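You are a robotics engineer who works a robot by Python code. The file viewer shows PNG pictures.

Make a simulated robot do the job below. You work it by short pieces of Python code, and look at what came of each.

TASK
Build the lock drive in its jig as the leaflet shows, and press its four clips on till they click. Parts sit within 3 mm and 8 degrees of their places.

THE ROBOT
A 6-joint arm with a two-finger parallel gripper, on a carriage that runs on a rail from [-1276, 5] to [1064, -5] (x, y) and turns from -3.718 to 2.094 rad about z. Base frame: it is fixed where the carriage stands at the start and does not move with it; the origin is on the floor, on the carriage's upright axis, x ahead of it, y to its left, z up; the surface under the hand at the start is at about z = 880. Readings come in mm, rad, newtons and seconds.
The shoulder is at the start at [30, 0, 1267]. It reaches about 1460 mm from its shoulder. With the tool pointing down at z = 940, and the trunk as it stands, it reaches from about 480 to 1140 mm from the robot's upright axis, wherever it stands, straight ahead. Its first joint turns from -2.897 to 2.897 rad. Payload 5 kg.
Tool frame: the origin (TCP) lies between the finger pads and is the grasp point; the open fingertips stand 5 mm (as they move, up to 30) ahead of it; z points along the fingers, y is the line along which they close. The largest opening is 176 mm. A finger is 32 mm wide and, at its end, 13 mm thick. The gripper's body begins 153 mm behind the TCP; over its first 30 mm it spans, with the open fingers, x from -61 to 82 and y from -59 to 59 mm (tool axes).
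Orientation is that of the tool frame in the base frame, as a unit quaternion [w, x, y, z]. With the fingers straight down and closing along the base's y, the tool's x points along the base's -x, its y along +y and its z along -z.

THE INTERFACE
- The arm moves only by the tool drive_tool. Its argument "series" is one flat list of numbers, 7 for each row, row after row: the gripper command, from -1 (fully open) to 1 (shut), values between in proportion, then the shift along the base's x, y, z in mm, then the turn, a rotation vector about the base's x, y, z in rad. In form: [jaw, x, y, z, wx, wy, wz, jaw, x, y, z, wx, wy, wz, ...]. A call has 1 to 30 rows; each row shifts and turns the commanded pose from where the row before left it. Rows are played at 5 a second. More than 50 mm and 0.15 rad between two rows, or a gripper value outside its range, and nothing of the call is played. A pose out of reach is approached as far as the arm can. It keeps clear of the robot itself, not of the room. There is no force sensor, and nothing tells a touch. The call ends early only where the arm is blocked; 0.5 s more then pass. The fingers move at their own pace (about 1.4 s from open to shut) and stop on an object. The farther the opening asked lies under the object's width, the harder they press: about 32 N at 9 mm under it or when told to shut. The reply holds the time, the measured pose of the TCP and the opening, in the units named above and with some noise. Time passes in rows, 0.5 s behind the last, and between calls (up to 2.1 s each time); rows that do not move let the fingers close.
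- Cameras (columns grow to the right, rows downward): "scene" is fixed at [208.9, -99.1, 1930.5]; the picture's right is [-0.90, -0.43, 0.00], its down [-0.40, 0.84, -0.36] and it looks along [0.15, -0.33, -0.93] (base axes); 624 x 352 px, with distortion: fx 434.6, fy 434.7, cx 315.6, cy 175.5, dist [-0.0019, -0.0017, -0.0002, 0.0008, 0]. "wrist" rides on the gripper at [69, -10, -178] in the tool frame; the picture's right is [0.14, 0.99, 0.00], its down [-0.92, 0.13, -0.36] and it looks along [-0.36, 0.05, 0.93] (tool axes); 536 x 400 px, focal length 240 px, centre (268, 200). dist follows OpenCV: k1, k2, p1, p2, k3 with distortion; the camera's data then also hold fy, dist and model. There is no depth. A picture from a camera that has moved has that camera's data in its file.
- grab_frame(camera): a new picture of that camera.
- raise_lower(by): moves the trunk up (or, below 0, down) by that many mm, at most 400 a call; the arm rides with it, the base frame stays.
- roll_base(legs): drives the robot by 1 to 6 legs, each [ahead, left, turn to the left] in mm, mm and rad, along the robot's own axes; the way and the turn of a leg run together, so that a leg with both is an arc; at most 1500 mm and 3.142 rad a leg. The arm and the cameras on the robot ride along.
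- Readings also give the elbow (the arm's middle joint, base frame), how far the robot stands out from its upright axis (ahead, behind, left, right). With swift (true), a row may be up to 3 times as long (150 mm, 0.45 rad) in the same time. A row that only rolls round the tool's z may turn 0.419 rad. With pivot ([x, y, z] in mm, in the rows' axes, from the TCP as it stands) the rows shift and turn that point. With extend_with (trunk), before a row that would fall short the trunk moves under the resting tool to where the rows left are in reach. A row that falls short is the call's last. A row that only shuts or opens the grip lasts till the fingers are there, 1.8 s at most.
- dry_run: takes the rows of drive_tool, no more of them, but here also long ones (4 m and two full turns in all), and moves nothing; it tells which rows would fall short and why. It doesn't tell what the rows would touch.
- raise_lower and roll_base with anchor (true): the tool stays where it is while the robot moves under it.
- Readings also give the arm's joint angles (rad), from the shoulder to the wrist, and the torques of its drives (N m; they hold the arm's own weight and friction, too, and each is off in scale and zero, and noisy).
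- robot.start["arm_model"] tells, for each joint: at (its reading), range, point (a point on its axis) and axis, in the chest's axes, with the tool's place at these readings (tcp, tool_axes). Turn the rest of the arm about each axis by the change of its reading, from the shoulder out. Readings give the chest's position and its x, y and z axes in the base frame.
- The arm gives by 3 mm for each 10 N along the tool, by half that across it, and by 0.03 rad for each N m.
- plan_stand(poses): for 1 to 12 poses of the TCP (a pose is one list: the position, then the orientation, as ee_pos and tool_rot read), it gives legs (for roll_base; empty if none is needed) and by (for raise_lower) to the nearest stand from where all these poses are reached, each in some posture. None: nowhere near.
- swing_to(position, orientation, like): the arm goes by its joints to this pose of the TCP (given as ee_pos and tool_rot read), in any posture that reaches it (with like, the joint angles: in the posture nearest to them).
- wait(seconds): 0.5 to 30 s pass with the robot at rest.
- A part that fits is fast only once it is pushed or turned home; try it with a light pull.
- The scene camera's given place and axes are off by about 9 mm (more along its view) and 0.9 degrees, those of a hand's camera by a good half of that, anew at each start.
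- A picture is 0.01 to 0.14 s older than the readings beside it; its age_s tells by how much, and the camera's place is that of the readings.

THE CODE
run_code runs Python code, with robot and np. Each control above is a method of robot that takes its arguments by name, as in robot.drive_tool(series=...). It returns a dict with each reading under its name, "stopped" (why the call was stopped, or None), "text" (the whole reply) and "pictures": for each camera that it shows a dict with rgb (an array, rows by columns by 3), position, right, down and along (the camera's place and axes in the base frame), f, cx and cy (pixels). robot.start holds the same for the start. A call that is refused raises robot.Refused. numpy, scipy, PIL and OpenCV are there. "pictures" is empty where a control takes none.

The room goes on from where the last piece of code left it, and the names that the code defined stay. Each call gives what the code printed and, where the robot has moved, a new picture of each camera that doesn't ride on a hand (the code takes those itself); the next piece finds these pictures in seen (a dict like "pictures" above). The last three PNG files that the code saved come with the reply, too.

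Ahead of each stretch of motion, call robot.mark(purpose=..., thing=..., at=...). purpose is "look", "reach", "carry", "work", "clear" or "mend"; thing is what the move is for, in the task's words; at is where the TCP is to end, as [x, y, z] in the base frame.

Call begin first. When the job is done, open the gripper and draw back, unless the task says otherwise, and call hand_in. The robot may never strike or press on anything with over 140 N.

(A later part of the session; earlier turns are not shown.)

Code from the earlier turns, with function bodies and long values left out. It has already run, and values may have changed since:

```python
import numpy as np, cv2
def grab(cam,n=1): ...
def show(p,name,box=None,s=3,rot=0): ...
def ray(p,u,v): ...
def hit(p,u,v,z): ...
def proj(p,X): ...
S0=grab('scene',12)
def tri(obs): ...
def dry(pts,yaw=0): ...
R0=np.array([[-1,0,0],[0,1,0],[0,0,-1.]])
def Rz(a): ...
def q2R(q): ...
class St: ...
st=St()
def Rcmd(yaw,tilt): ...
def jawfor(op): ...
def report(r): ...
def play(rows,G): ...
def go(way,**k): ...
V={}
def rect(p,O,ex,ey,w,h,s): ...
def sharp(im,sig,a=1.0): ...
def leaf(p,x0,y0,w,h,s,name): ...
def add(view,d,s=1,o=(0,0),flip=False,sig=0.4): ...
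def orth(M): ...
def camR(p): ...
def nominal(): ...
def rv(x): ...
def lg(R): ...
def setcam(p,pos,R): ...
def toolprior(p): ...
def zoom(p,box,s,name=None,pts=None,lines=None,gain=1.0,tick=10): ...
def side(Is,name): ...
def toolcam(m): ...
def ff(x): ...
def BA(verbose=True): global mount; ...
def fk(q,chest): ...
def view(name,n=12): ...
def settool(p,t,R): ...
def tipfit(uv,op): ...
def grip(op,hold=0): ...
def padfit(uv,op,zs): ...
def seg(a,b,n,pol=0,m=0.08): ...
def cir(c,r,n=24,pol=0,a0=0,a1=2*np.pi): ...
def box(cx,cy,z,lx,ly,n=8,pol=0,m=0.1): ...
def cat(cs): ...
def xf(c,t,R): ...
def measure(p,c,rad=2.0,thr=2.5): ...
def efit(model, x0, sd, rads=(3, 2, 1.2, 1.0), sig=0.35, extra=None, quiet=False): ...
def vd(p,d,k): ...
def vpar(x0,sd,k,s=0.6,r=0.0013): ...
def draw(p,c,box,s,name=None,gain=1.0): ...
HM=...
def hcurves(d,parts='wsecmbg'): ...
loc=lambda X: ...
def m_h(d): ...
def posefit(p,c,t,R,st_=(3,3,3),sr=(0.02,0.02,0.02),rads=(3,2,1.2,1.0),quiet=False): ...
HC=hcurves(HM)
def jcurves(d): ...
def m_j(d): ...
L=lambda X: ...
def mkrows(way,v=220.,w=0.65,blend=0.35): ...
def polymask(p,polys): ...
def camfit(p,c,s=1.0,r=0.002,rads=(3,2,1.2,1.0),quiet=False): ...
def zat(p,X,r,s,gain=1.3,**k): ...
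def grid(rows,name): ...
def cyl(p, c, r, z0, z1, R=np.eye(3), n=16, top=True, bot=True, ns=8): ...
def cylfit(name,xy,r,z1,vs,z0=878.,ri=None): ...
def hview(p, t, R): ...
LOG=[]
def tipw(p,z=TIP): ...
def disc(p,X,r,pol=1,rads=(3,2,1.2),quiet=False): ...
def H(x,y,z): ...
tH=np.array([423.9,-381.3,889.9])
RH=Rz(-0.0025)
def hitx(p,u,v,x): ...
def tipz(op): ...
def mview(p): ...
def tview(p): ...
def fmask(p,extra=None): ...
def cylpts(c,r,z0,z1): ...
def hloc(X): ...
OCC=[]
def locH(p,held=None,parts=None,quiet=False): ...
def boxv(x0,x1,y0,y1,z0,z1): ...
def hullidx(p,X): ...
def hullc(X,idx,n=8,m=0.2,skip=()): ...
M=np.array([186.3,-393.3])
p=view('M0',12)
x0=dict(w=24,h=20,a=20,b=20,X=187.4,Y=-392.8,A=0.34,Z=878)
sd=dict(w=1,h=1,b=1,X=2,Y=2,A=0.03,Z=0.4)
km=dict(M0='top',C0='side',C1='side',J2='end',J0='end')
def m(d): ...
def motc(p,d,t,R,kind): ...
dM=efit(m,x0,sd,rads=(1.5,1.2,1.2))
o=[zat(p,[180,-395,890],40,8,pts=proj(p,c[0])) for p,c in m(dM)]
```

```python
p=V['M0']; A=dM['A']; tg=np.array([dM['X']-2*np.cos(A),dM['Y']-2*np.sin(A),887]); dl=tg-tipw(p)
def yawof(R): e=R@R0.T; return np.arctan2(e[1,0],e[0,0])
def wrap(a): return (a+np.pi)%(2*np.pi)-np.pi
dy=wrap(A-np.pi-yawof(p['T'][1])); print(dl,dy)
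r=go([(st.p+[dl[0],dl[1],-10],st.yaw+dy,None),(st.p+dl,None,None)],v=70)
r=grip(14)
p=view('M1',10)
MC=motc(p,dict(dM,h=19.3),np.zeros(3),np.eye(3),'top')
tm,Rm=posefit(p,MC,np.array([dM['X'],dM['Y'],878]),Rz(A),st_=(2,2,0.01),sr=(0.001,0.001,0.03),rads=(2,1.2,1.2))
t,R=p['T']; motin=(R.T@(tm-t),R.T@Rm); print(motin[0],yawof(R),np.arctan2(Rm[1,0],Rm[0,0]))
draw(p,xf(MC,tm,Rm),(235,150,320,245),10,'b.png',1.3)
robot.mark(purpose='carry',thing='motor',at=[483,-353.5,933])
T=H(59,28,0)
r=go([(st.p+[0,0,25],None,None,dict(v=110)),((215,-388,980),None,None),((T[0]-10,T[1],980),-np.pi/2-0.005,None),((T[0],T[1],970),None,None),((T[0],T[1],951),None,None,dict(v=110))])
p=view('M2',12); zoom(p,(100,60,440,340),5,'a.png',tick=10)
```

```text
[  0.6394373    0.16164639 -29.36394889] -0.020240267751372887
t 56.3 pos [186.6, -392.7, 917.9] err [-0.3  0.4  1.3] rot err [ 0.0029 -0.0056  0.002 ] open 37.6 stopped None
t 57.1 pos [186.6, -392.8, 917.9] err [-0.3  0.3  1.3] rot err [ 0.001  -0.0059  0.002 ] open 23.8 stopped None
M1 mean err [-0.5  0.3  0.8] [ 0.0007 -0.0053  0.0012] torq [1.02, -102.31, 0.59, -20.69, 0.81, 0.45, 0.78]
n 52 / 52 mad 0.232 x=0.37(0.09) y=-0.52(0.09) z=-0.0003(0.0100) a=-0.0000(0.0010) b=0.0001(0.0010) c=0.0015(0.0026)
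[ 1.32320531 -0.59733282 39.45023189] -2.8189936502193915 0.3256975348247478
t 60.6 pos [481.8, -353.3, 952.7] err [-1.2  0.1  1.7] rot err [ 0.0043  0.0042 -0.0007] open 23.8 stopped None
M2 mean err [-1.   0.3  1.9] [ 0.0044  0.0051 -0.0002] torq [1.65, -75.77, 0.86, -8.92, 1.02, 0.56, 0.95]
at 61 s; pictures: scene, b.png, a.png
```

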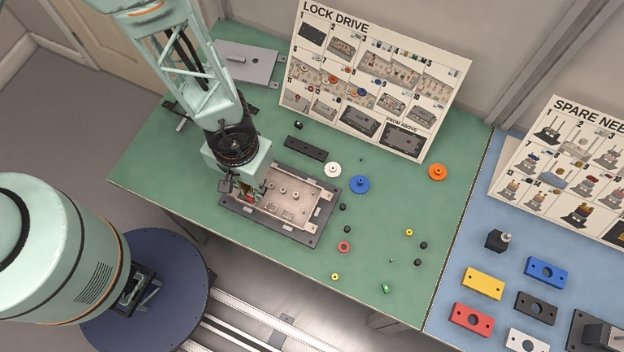

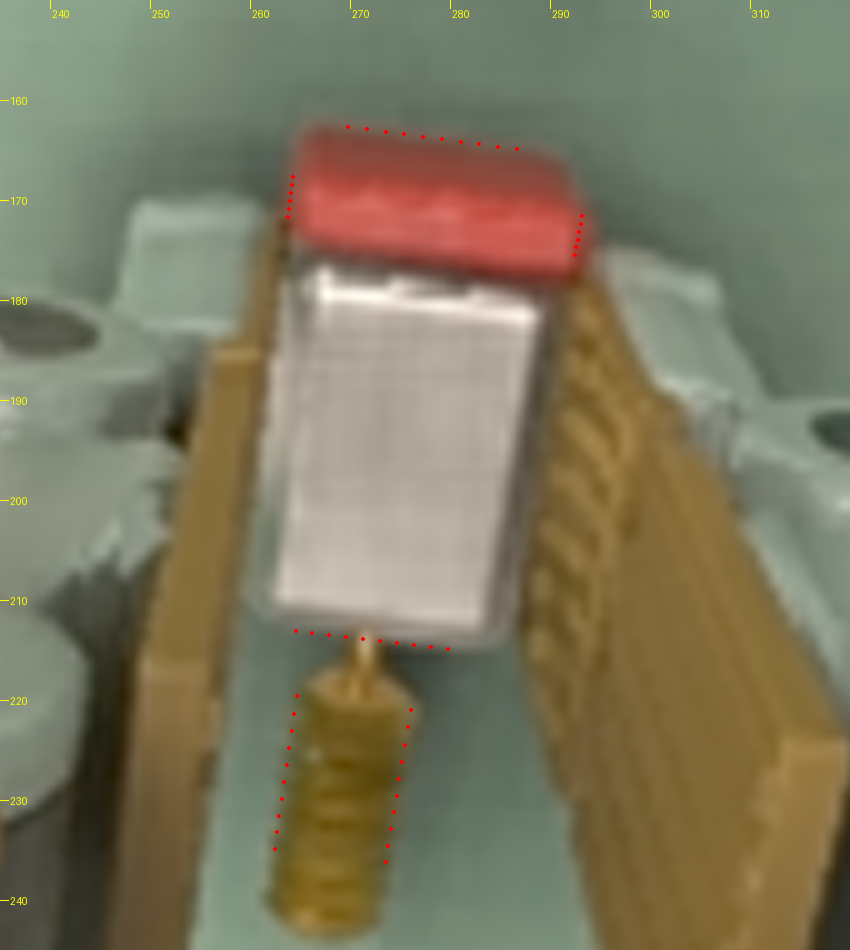

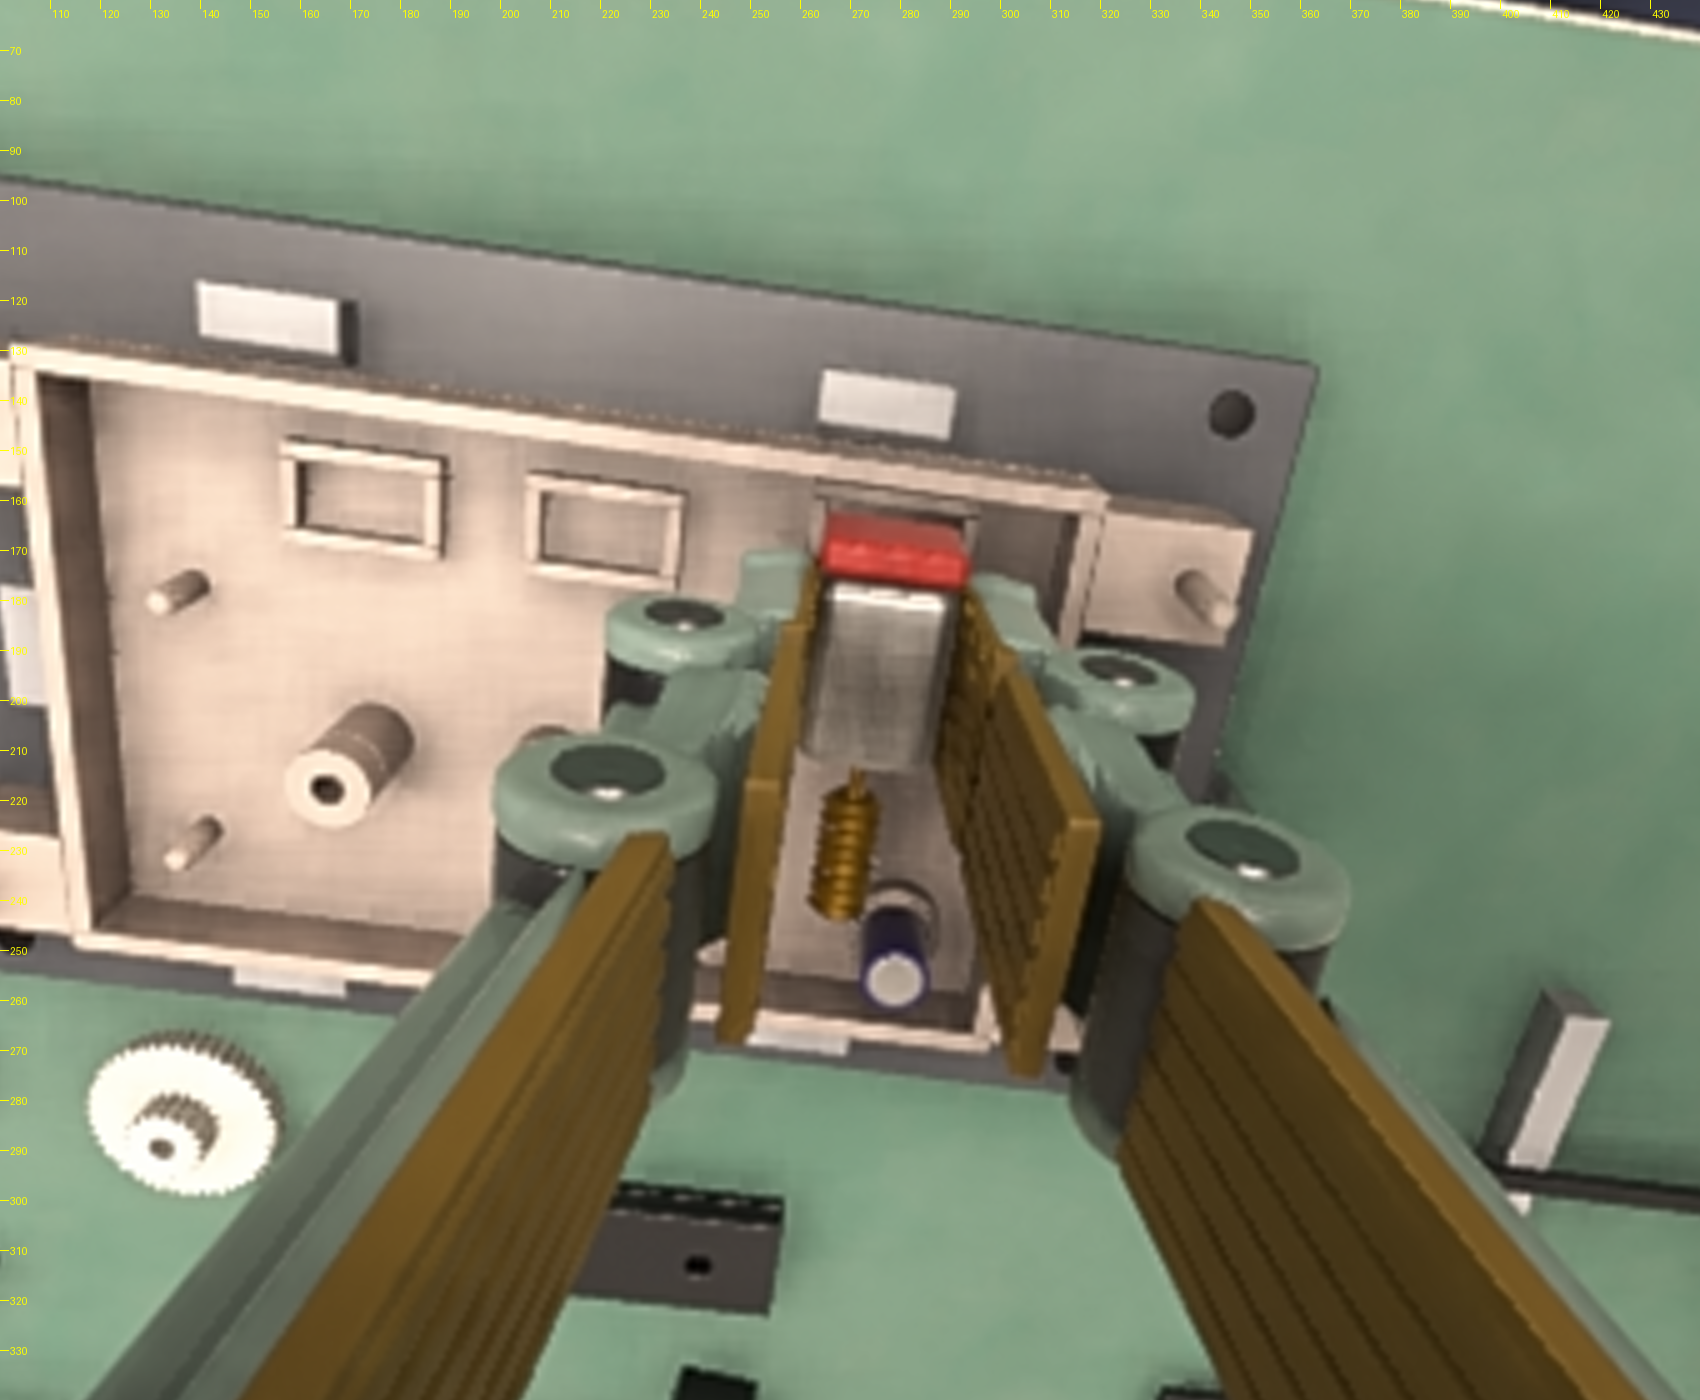

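```python
OCC.append(cylpts(H(72,-40,0),7.5,894,915))
def locH(p,held=None,parts=None,quiet=False,rads=(3,2,1.2,1.0)):
    t,R=p['T']; ex=list(OCC)+([held@R.T+t] if held is not None else [])
    fmask(p,ex); camfit(p,xf(HC if parts is None else hcurves(HM,parts),tH,RH),1.5,0.0013,rads=rads,quiet=quiet)
    t,R=p['T']; LOG.append((p['cmd'],t,R,p['q'])); print('  tool-cmd',(t-p['cmd'][0]).round(2),lg(R@Rcmd(*p['cmd'][1:]).T).round(4),'tip in housing',hloc(tipw(p)).round(2)); return t,R
held=boxv(-50,21,-12.5,12.5,0,20)@motin[1].T+motin[0]
p=V['M2']; t,R=locH(p,held)
tm,Rm=posefit(dict(p,mask=np.zeros((400,536),bool)),MC,t+R@motin[0],R@motin[1],st_=(1,1,0.01),sr=(0.001,0.001,0.01),rads=(1.2,1.2))
b=hloc(t+R@motin[0]); e=lg(RH.T@R@motin[1]@Rz(-np.pi/2)); print(b,e)
draw(mview(p),xf(HC,tH,RH),(60,80,400,320),5,'a.png')
```

```text
n 255 / 494 mad 0.124 x=0.09(0.09) y=1.32(0.07) z=-1.60(0.15) a=0.0007(0.0010) b=-0.0005(0.0009) c=0.0001(0.0005)
  tool-cmd [-0.89  1.64  0.31] [ 0.0051  0.0046 -0.0001] tip in housing [57.52 30.39 31.72]
n 51 / 52 mad 0.158 x=-0.08(0.08) y=0.12(0.09) z=-0.0003(0.0100) a=-0.0001(0.0010) b=0.0000(0.0010) c=0.0040(0.0024)
[57.32859944 31.16099705 21.97091499] [-0.00020299  0.005616    0.00054452]
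at 61 s; pictures: a.png
```

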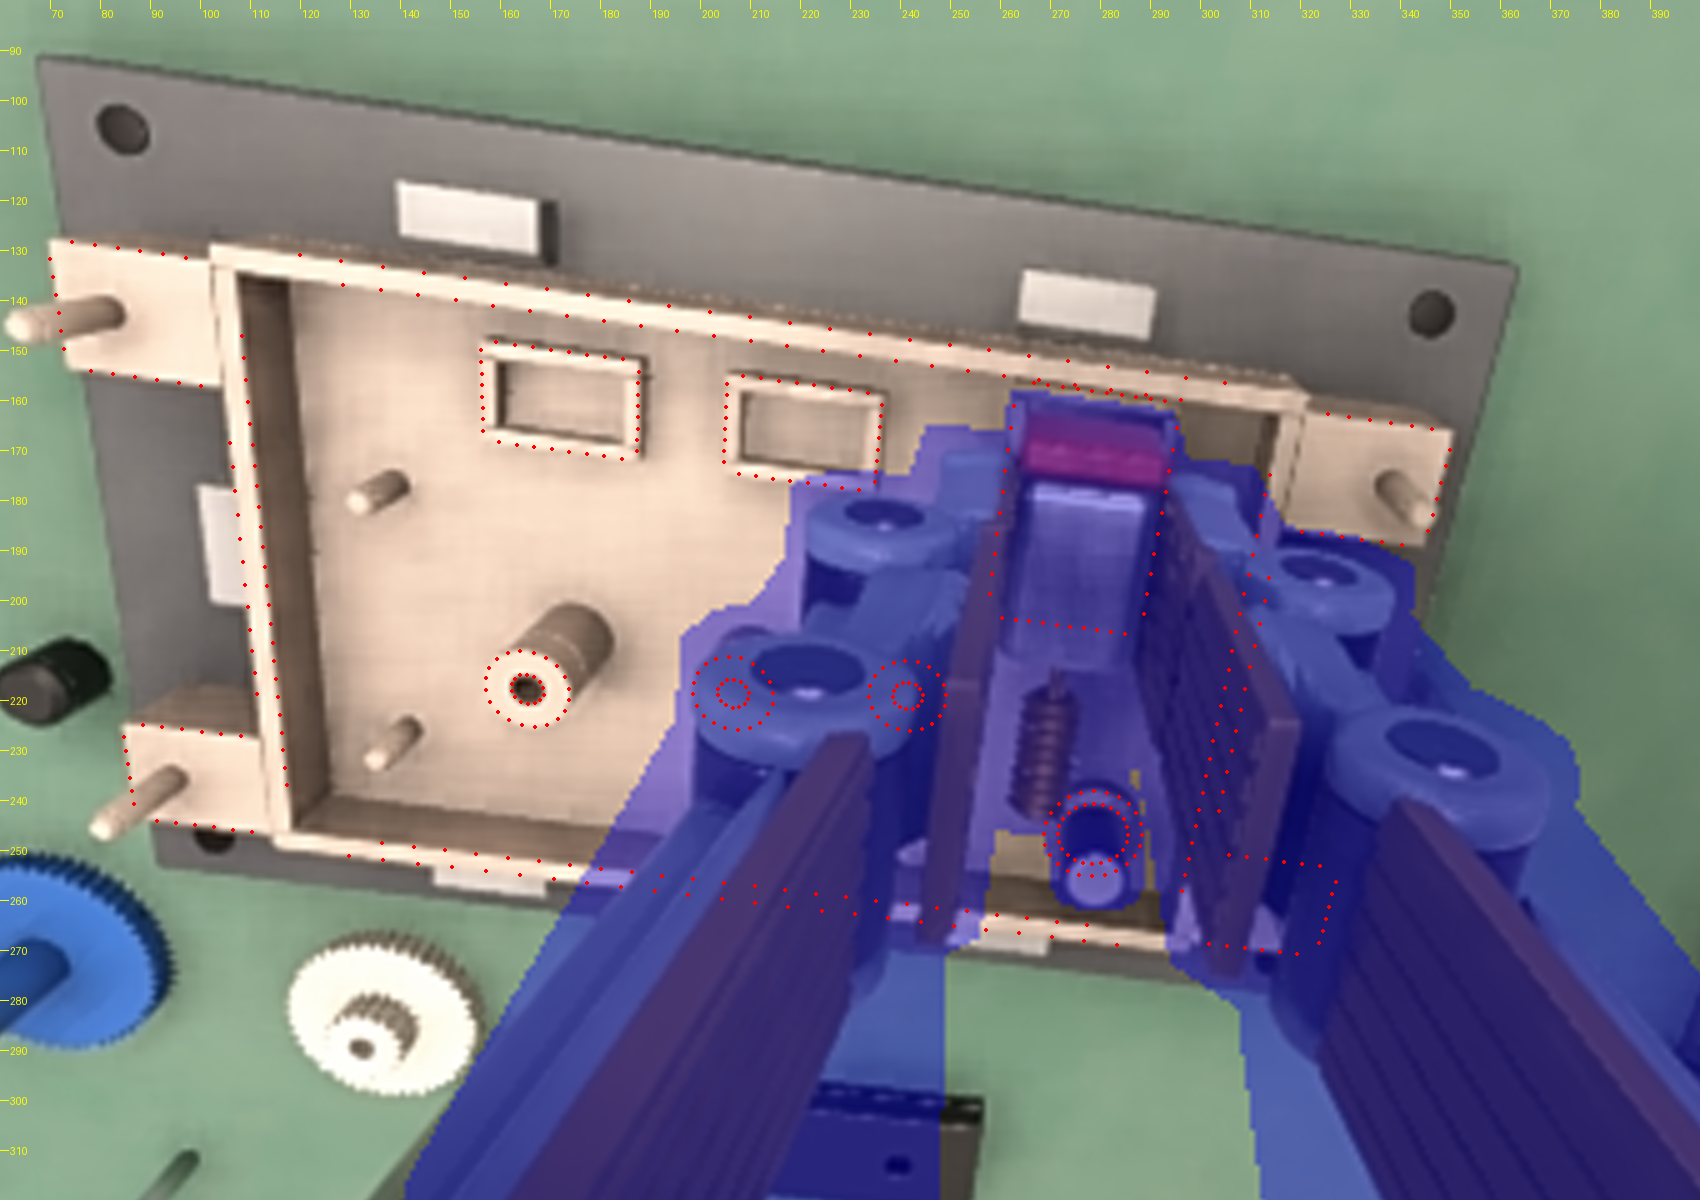

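```python
dl=RH@(np.array([59,30,3.8])-b)
r=go([(st.p+[dl[0],dl[1],-8],st.yaw-0.002,None),(st.p+dl,None,None,dict(v=25))],v=40,blend=0.25)
p=view('M3',12); t,R=locH(p,held); b=hloc(t+R@motin[0]); print('motor',b.round(2))
side([zoom(V[k],(235,150,320,250),10,gain=1.4,tick=5) for k in('M2','M3')],'b.png')
def swfit(name,xy,A,vs,free=True,z0=878,dims=(22,12,16),vsd=0.6):
    x0=dict(X=xy[0],Y=xy[1],A=A,l=dims[0],w=dims[1],h=dims[2],bx=0,by=0,bh=2,br=2.8); sd=dict(X=2,Y=2,A=0.1,l=free*1.5,w=free*1.5,h=free*2,bx=free*2,by=free*2,bh=free*1,br=free*0.5)
    for k in vs: V[k].pop('mask',None); vpar(x0,sd,k+'_',vsd if len(vs)>1 else 0,0)
    VX=lambda d:boxv(-d['l']/2,d['l']/2,-d['w']/2,d['w']/2,0,d['h'])@Rz(d['A']).T+[d['X'],d['Y'],z0]
    idx={k:hullidx(V[k],VX(x0)) for k in vs}
    def m(d): return [(vd(V[k],d,k+'_'),cat([hullc(VX(d),idx[k]),xf(cat(box(d['bx'],d['by'],d['h']+d['bh']-0.5,2*d['br'],2*d['br'],3,1,0.3)),np.array([d['X'],d['Y'],z0]),Rz(d['A']))])) for k in vs]
    print(name,end=' '); d=efit(m,x0,sd,rads=(3,2,1.5,1.2)); return d,[zat(p,[d['X'],d['Y'],z0+8],22,8,pts=proj(p,c[0])) for p,c in m(d)]
dB,o1=swfit('black',(471.9,-585.7),-0.13,['L1','L2','C3','H2','J2'])
print(tri([(V['J2'],60+478/4,1493/4),(V['M0'],130+15/5,1050/5),(S0,270+814/7,110+1243/7)]))
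grid([o1,[zat(V[k],[97,-290,886],22,8) for k in('J2','M0','M1','S','C3')]],'a.png')
```

```text
t 61.8 pos [484.0, -353.5, 938.7] err [-0.6  1.1  5.9] rot err [ 0.0056 -0.0028 -0.0015] open 23.8 stopped None
M3 mean err [-0.3  1.7  5.8] [ 0.0062 -0.0017 -0.0002] torq [-0.08, -66.43, 0.38, -8.22, -0.53, 0.35, 1.45]
n 249 / 494 mad 0.144 x=-0.39(0.08) y=0.82(0.07) z=-1.00(0.17) a=0.0027(0.0010) b=0.0007(0.0009) c=0.0025(0.0005)
  tool-cmd [-0.7   2.54  4.84] [ 0.009  -0.001   0.0024] tip in housing [59.54 30.24 18.07]
motor [59.4  31.05  8.33]
black n 300 / 300 mad 0.132 X=471.64(0.30) Y=-586.06(0.31) A=-0.1759(0.0082) l=21.49(0.09) w=11.37(0.14) h=16.60(0.18) bx=0.01(0.09) by=0.19(0.16) bh=3.34(0.20) br=3.20(0.07) L1_x=-0.44(0.40) L1_y=0.06(0.31) L1_z=-0.17(0.51) L2_x=-0.06(0.30) L2_y=0.52(0.33) L2_z=-0.46(0.57) C3_x=0.53(0.32) C3_y=-0.23(0.39) C3_z=0.30(0.46) H2_x=0.28(0.44) H2_y=-0.08(0.40) H2_z=0.02(0.36) J2_x=-0.29(0.30) J2_y=-0.23(0.42) J2_z=-0.16(0.46)
(array([  96.40618404, -282.77500418,  897.16410822]), [array([-0.5,  0.3]), array([1.2, 0.1]), array([-0.1,  0.1])])
at 62 s; pictures: scene, b.png, a.png
```

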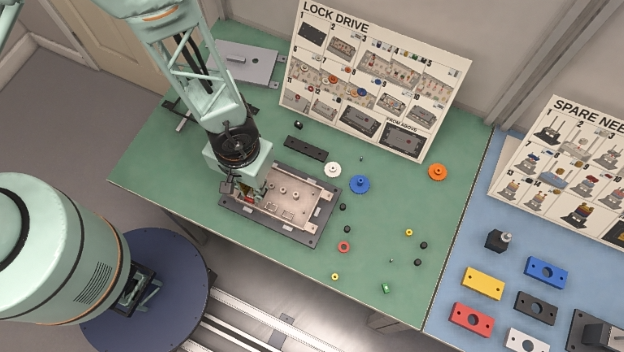

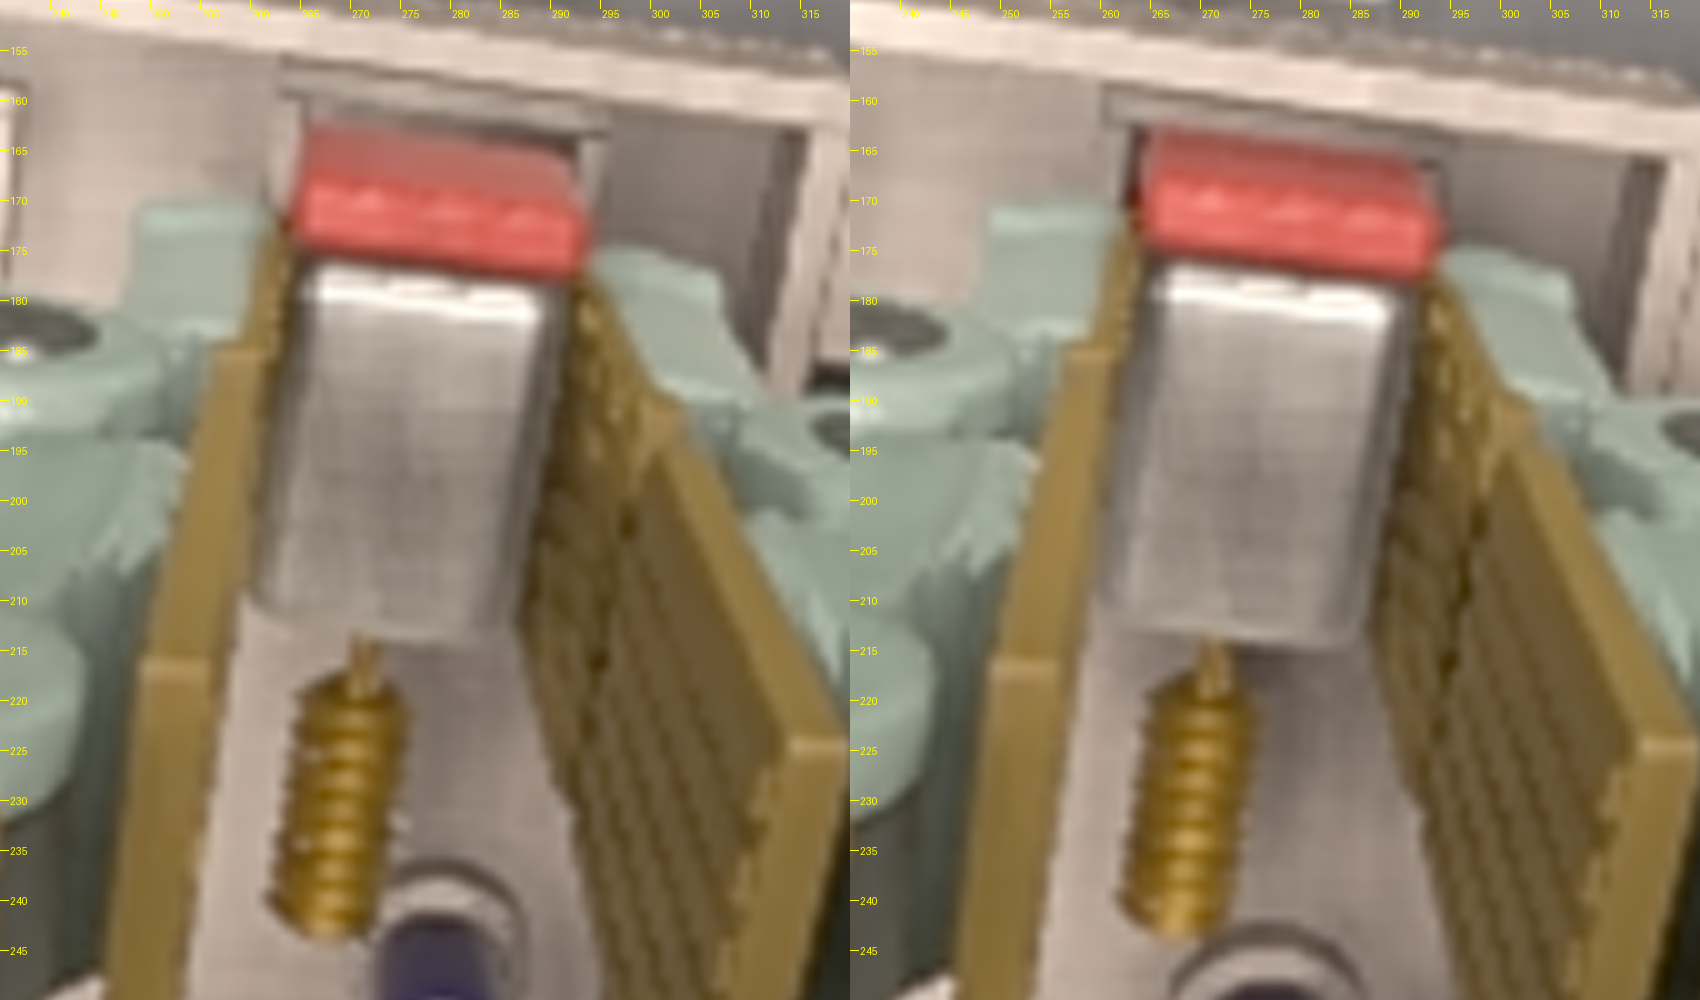

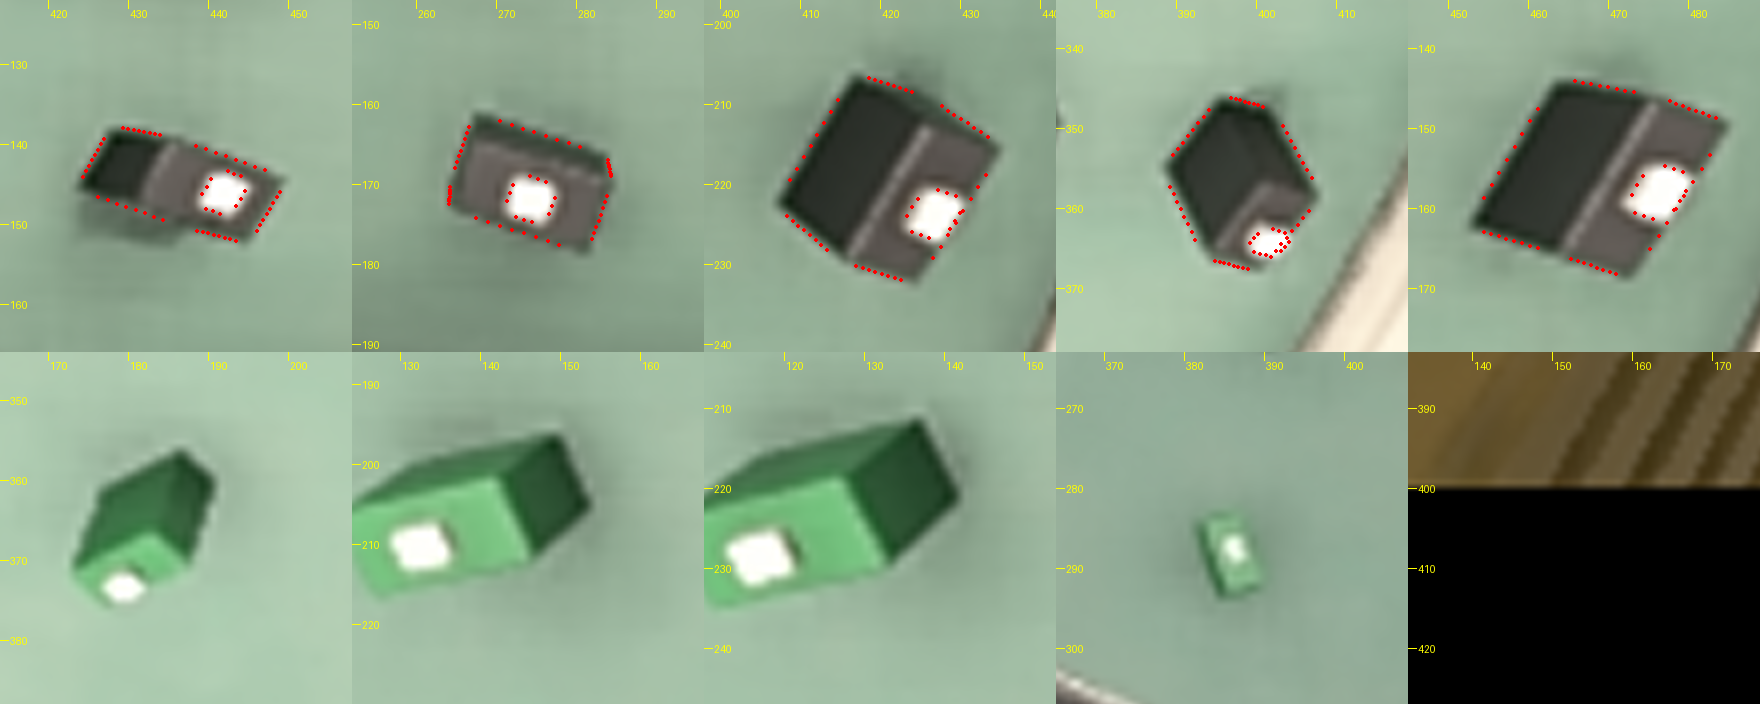

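```python
def loop(c): return np.vstack([c,c[:1]])
def rectp(cx,cy,z,lx,ly): return loop(np.array([[cx+a*lx/2,cy+b*ly/2,z] for a,b in[(1,1),(1,-1),(-1,-1),(-1,1)]],float))
Is=[]
for k in('M2','M3'):
    p=V[k]; t,R=p['T']
    L=[(rectp(59,30,9,26,42)@RH.T+tH,(0,255,255)),(rectp(59,30,9,30.7,47)@RH.T+tH,(0,255,0)),((rectp(0,0,0,40,24)@motin[1].T+motin[0])@R.T+t,(255,255,0))]
    Is.append([zoom(p,(255,150,305,180),19,gain=1.4,tick=5),zoom(p,(255,150,305,180),19,gain=1.4,tick=5,lines=L)])
grid(Is,'a.png')
```

```text
at 62 s; pictures: a.png
```

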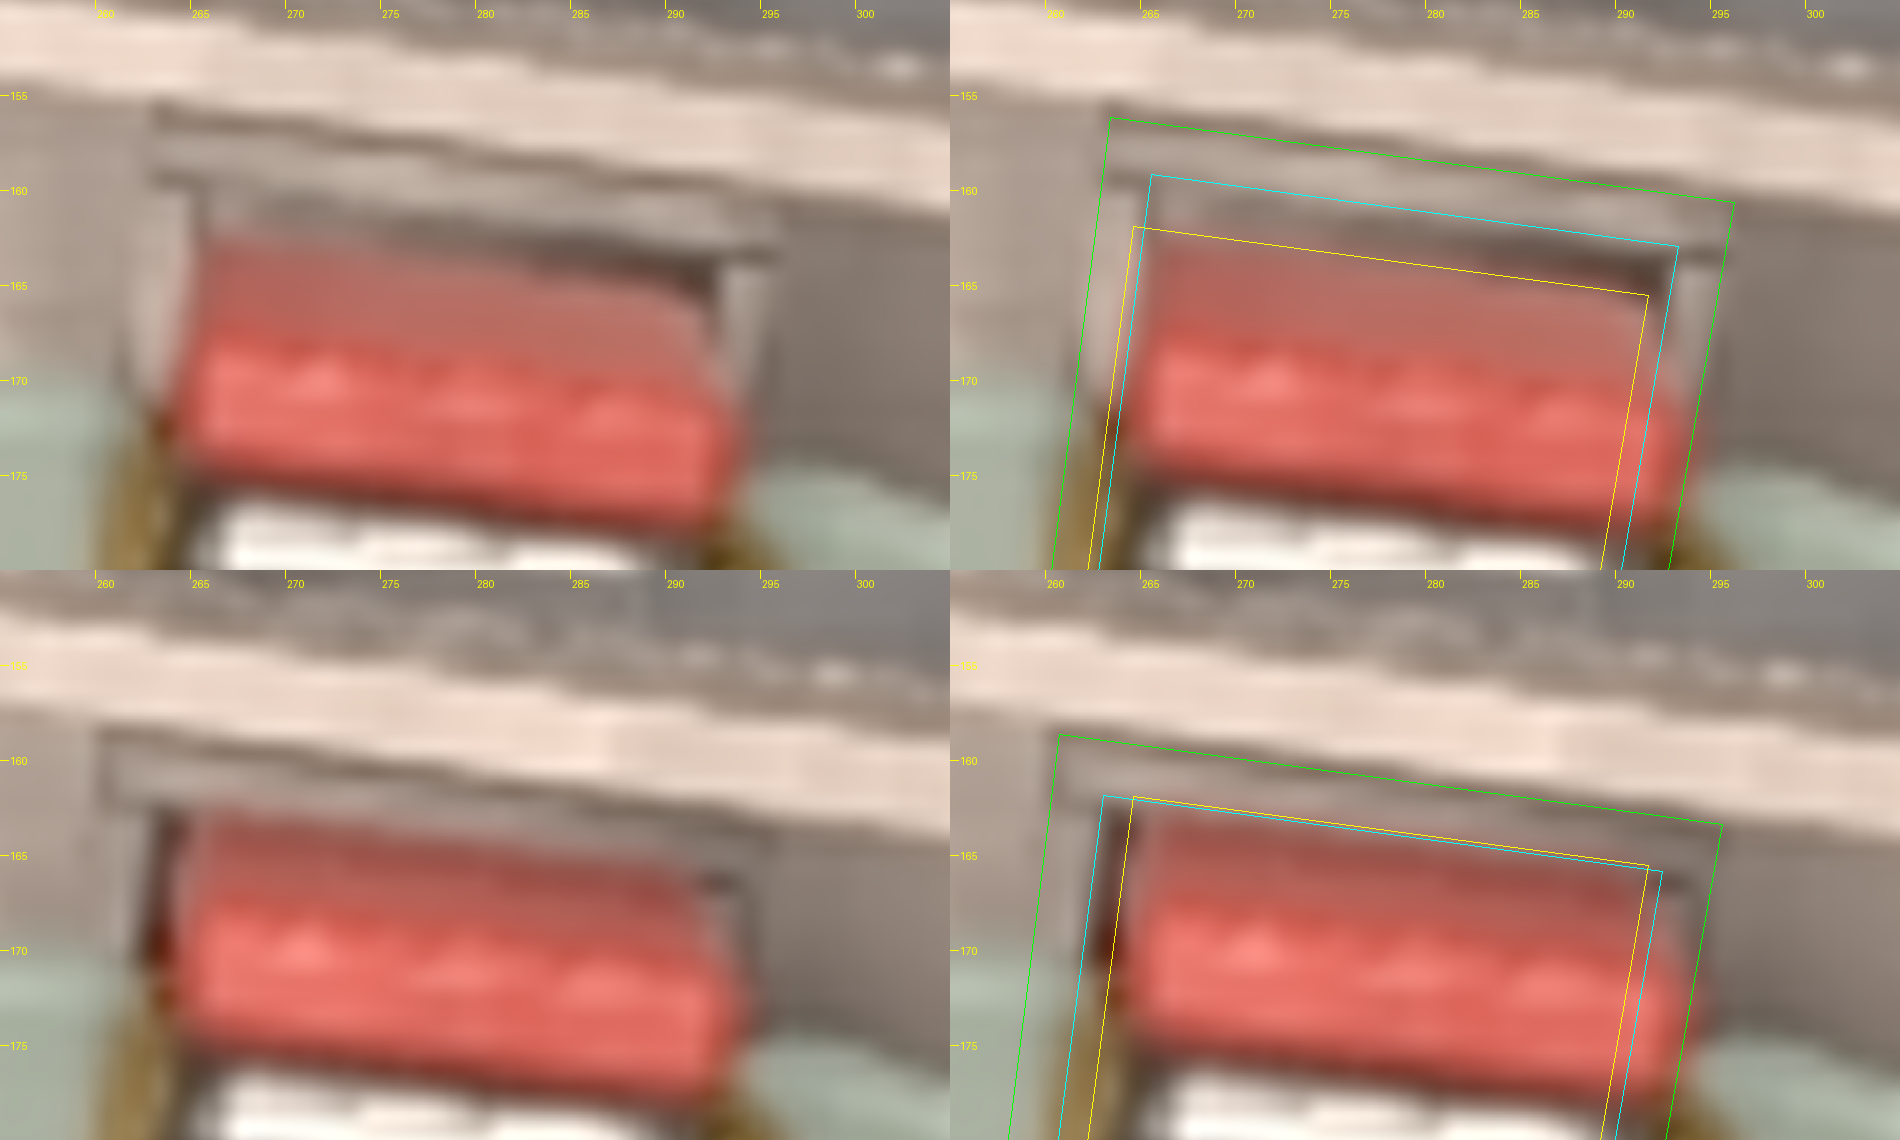

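```python
robot.mark(purpose='mend',thing='motor',at=[484,-355.8,933])
a=st.p.copy()
r=go([(a+[-0.1,-0.5,3.6],None,None,dict(v=12)),(a+[-0.3,-1.3,3.6],None,None,dict(v=3)),(a+[-0.3,-1.3,0.2],None,None,dict(v=10))],blend=0.15)
p=view('M4',12); t,R=locH(p,held); b=hloc(t+R@motin[0]); print('motor',b.round(2))
side([zoom(V[k],(235,150,320,250),10,gain=1.4,tick=5) for k in('M3','M4')],'b.png')
dG,o1=swfit('green',(96.4,-282.8),1.2,['J2','M0','M1','S'],dims=(21.5,11.4,16.6))
grid([o1],'a.png')
```

```text
t 63.3 pos [483.7, -355.1, 934.2] err [-0.6  0.8  1.2] rot err [ 0.0028 -0.      0.0013] open 23.8 stopped None
M4 mean err [-0.3  1.   1.8] [0.0041 0.0005 0.0017] torq [-0.77, -77.07, 0.56, -7.13, 1.35, 0.89, 0.5]
n 254 / 494 mad 0.134 x=-0.04(0.07) y=1.55(0.06) z=-0.45(0.14) a=-0.0002(0.0009) b=-0.0003(0.0009) c=0.0001(0.0005)
  tool-cmd [-0.35  2.6   1.33] [0.0039 0.0002 0.0018] tip in housing [59.57 28.85 14.76]
motor [59.42 29.61  5.02]
green Traceback (most recent call last):
  File "code42", line 12, in swfit
    print(name,end=' '); d=efit(m,x0,sd,rads=(3,2,1.5,1.2)); return d,[zat(p,[d['X'],d['Y'],z0+8],22,8,pts=proj(p,c[0])) for p,c in m(d)]
                           ~~~~^^^^^^^^^^^^^^^^^^^^^^^^^^^^
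  File "code18", line 44, in efit
    M=[measure(p,c,rad) for p,c in model(D(a))]
                                   ~~~~~^^^^^^
  File "code42", line 11, in m
    def m(d): return [(vd(V[k],d,k+'_'),cat([hullc(VX(d),idx[k]),xf(cat(box(d['bx'],d['by'],d['h']+d['bh']-0.5,2*d['br'],2*d['br'],3,1,0.3)),np.array([d['X'],d['Y'],z0]),Rz(d['A']))])) for k in vs]
                       ~~^^^^^^^^^^^^^^
  File "code18", line 58, in vd
    t=p['T'][0]+np.array([d[k+a] for a in('x','y','z')]); R=rv([d[k+a] for a in('a','b','c')])@p['T'][1]; settool(q,t,R); return q
      ~^^^^^
KeyError: 'T'
at 63 s; pictures: scene, b.png
```

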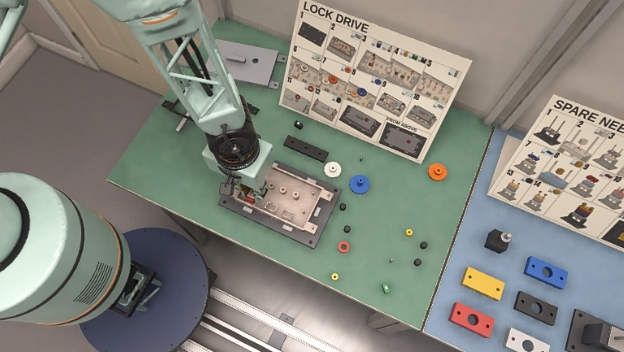

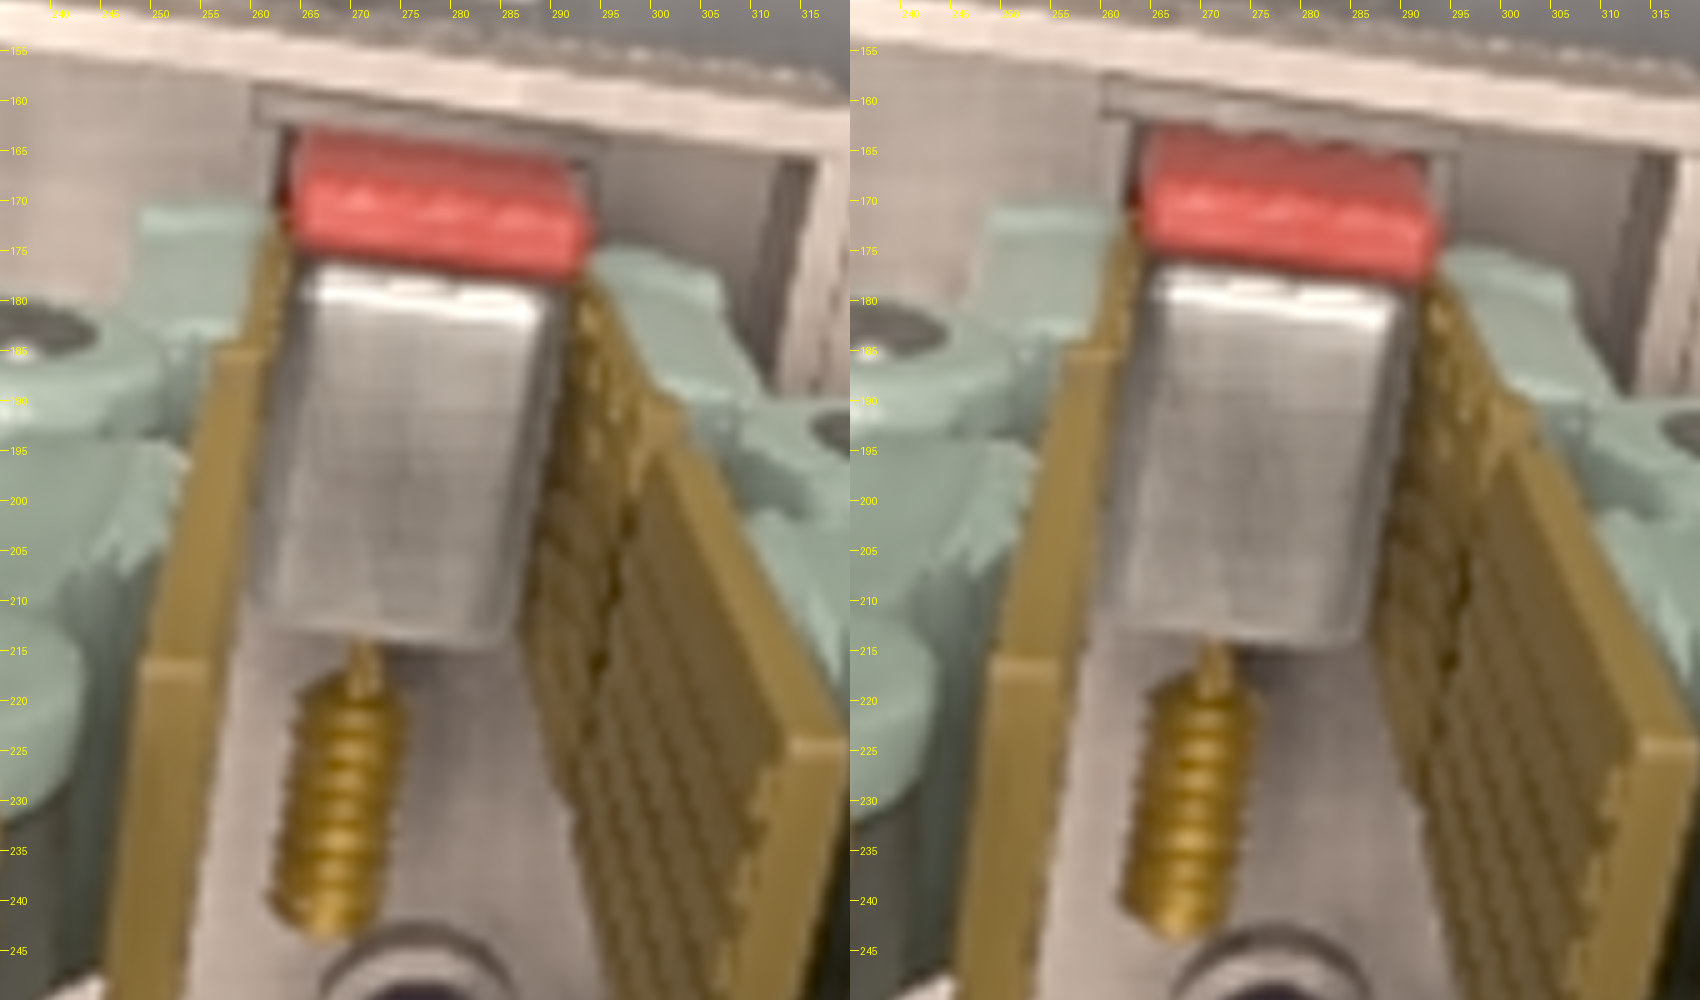

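```python
dG,o1=swfit('green',(96.4,-282.8),1.2,['J2','M0','M1'],dims=(21.5,11.4,16.6)); grid([o1],'b.png')
def release(op,dz=0):
    j=jawfor(op); rows=([st.jaw,0,0,dz,0,0,0] if dz else [])+[j,0,0,0,0,0,0]
    r=robot.drive_tool(series=[float(x) for x in rows]); st.jaw=j; st.p=st.p+[0,0,dz]; report(r); return r
robot.mark(purpose='clear',thing='motor',at=[484,-356,975])
release(32,-1.2)
OCC.append(boxv(46,72,-22,51,4,25)@RH.T+tH)
robot.mark(purpose='reach',thing='black switch',at=[471,-590,916])
A=dB['A']; B=np.array([dB['X'],dB['Y']])+4*np.array([np.sin(A),-np.cos(A)])
r=go([(st.p+[0,0,18],None,None,dict(v=90)),(st.p+[0,-10,42],None,None),((B[0],B[1]+20,974),-np.pi/2+A,None),((B[0],B[1],962),None,None),((B[0],B[1],940),None,None,dict(v=70))])
p=view('B0',12); zoom(p,(130,0,420,300),5,'a.png')
d,o=swfit('black',(dB['X'],dB['Y']),A,['B0'],free=False,dims=(21.5,11.4,16.6)); o[0].save('c.png')
```

```text
green n 154 / 180 mad 0.272 X=97.46(0.52) Y=-283.47(0.38) A=1.1029(0.0139) l=18.40(0.12) w=14.16(0.55) h=17.14(0.57) bx=0.27(0.13) by=3.08(0.51) bh=1.77(0.58) br=3.05(0.09) J2_x=0.16(0.52) J2_y=0.25(0.37) J2_z=-0.06(0.42) M0_x=-0.13(0.45) M0_y=-0.37(0.37) M0_z=-0.02(0.53) M1_x=-0.13(0.45) M1_y=0.17(0.37) M1_z=0.02(0.50)
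t 64.2 pos [482.4, -354.0, 932.9] err [-1.9  1.9  1.1] rot err [ 0.0028 -0.      0.0013] open 32.2 stopped None
t 66.8 pos [470.7, -588.5, 941.7] err [-0.2  1.5  1.7] rot err [0.0015 0.0013 0.0017] open 32.2 stopped None
B0 mean err [0.2 1.8 1.2] [0.0027 0.0029 0.0031] torq [0.72, -92.44, 1.52, -16.47, 0.84, 0.56, 0.74]
black n 60 / 60 mad 0.159 X=471.53(0.07) Y=-586.63(0.09) A=-0.2031(0.0196)
at 67 s; pictures: scene, b.png, a.png, c.png
```

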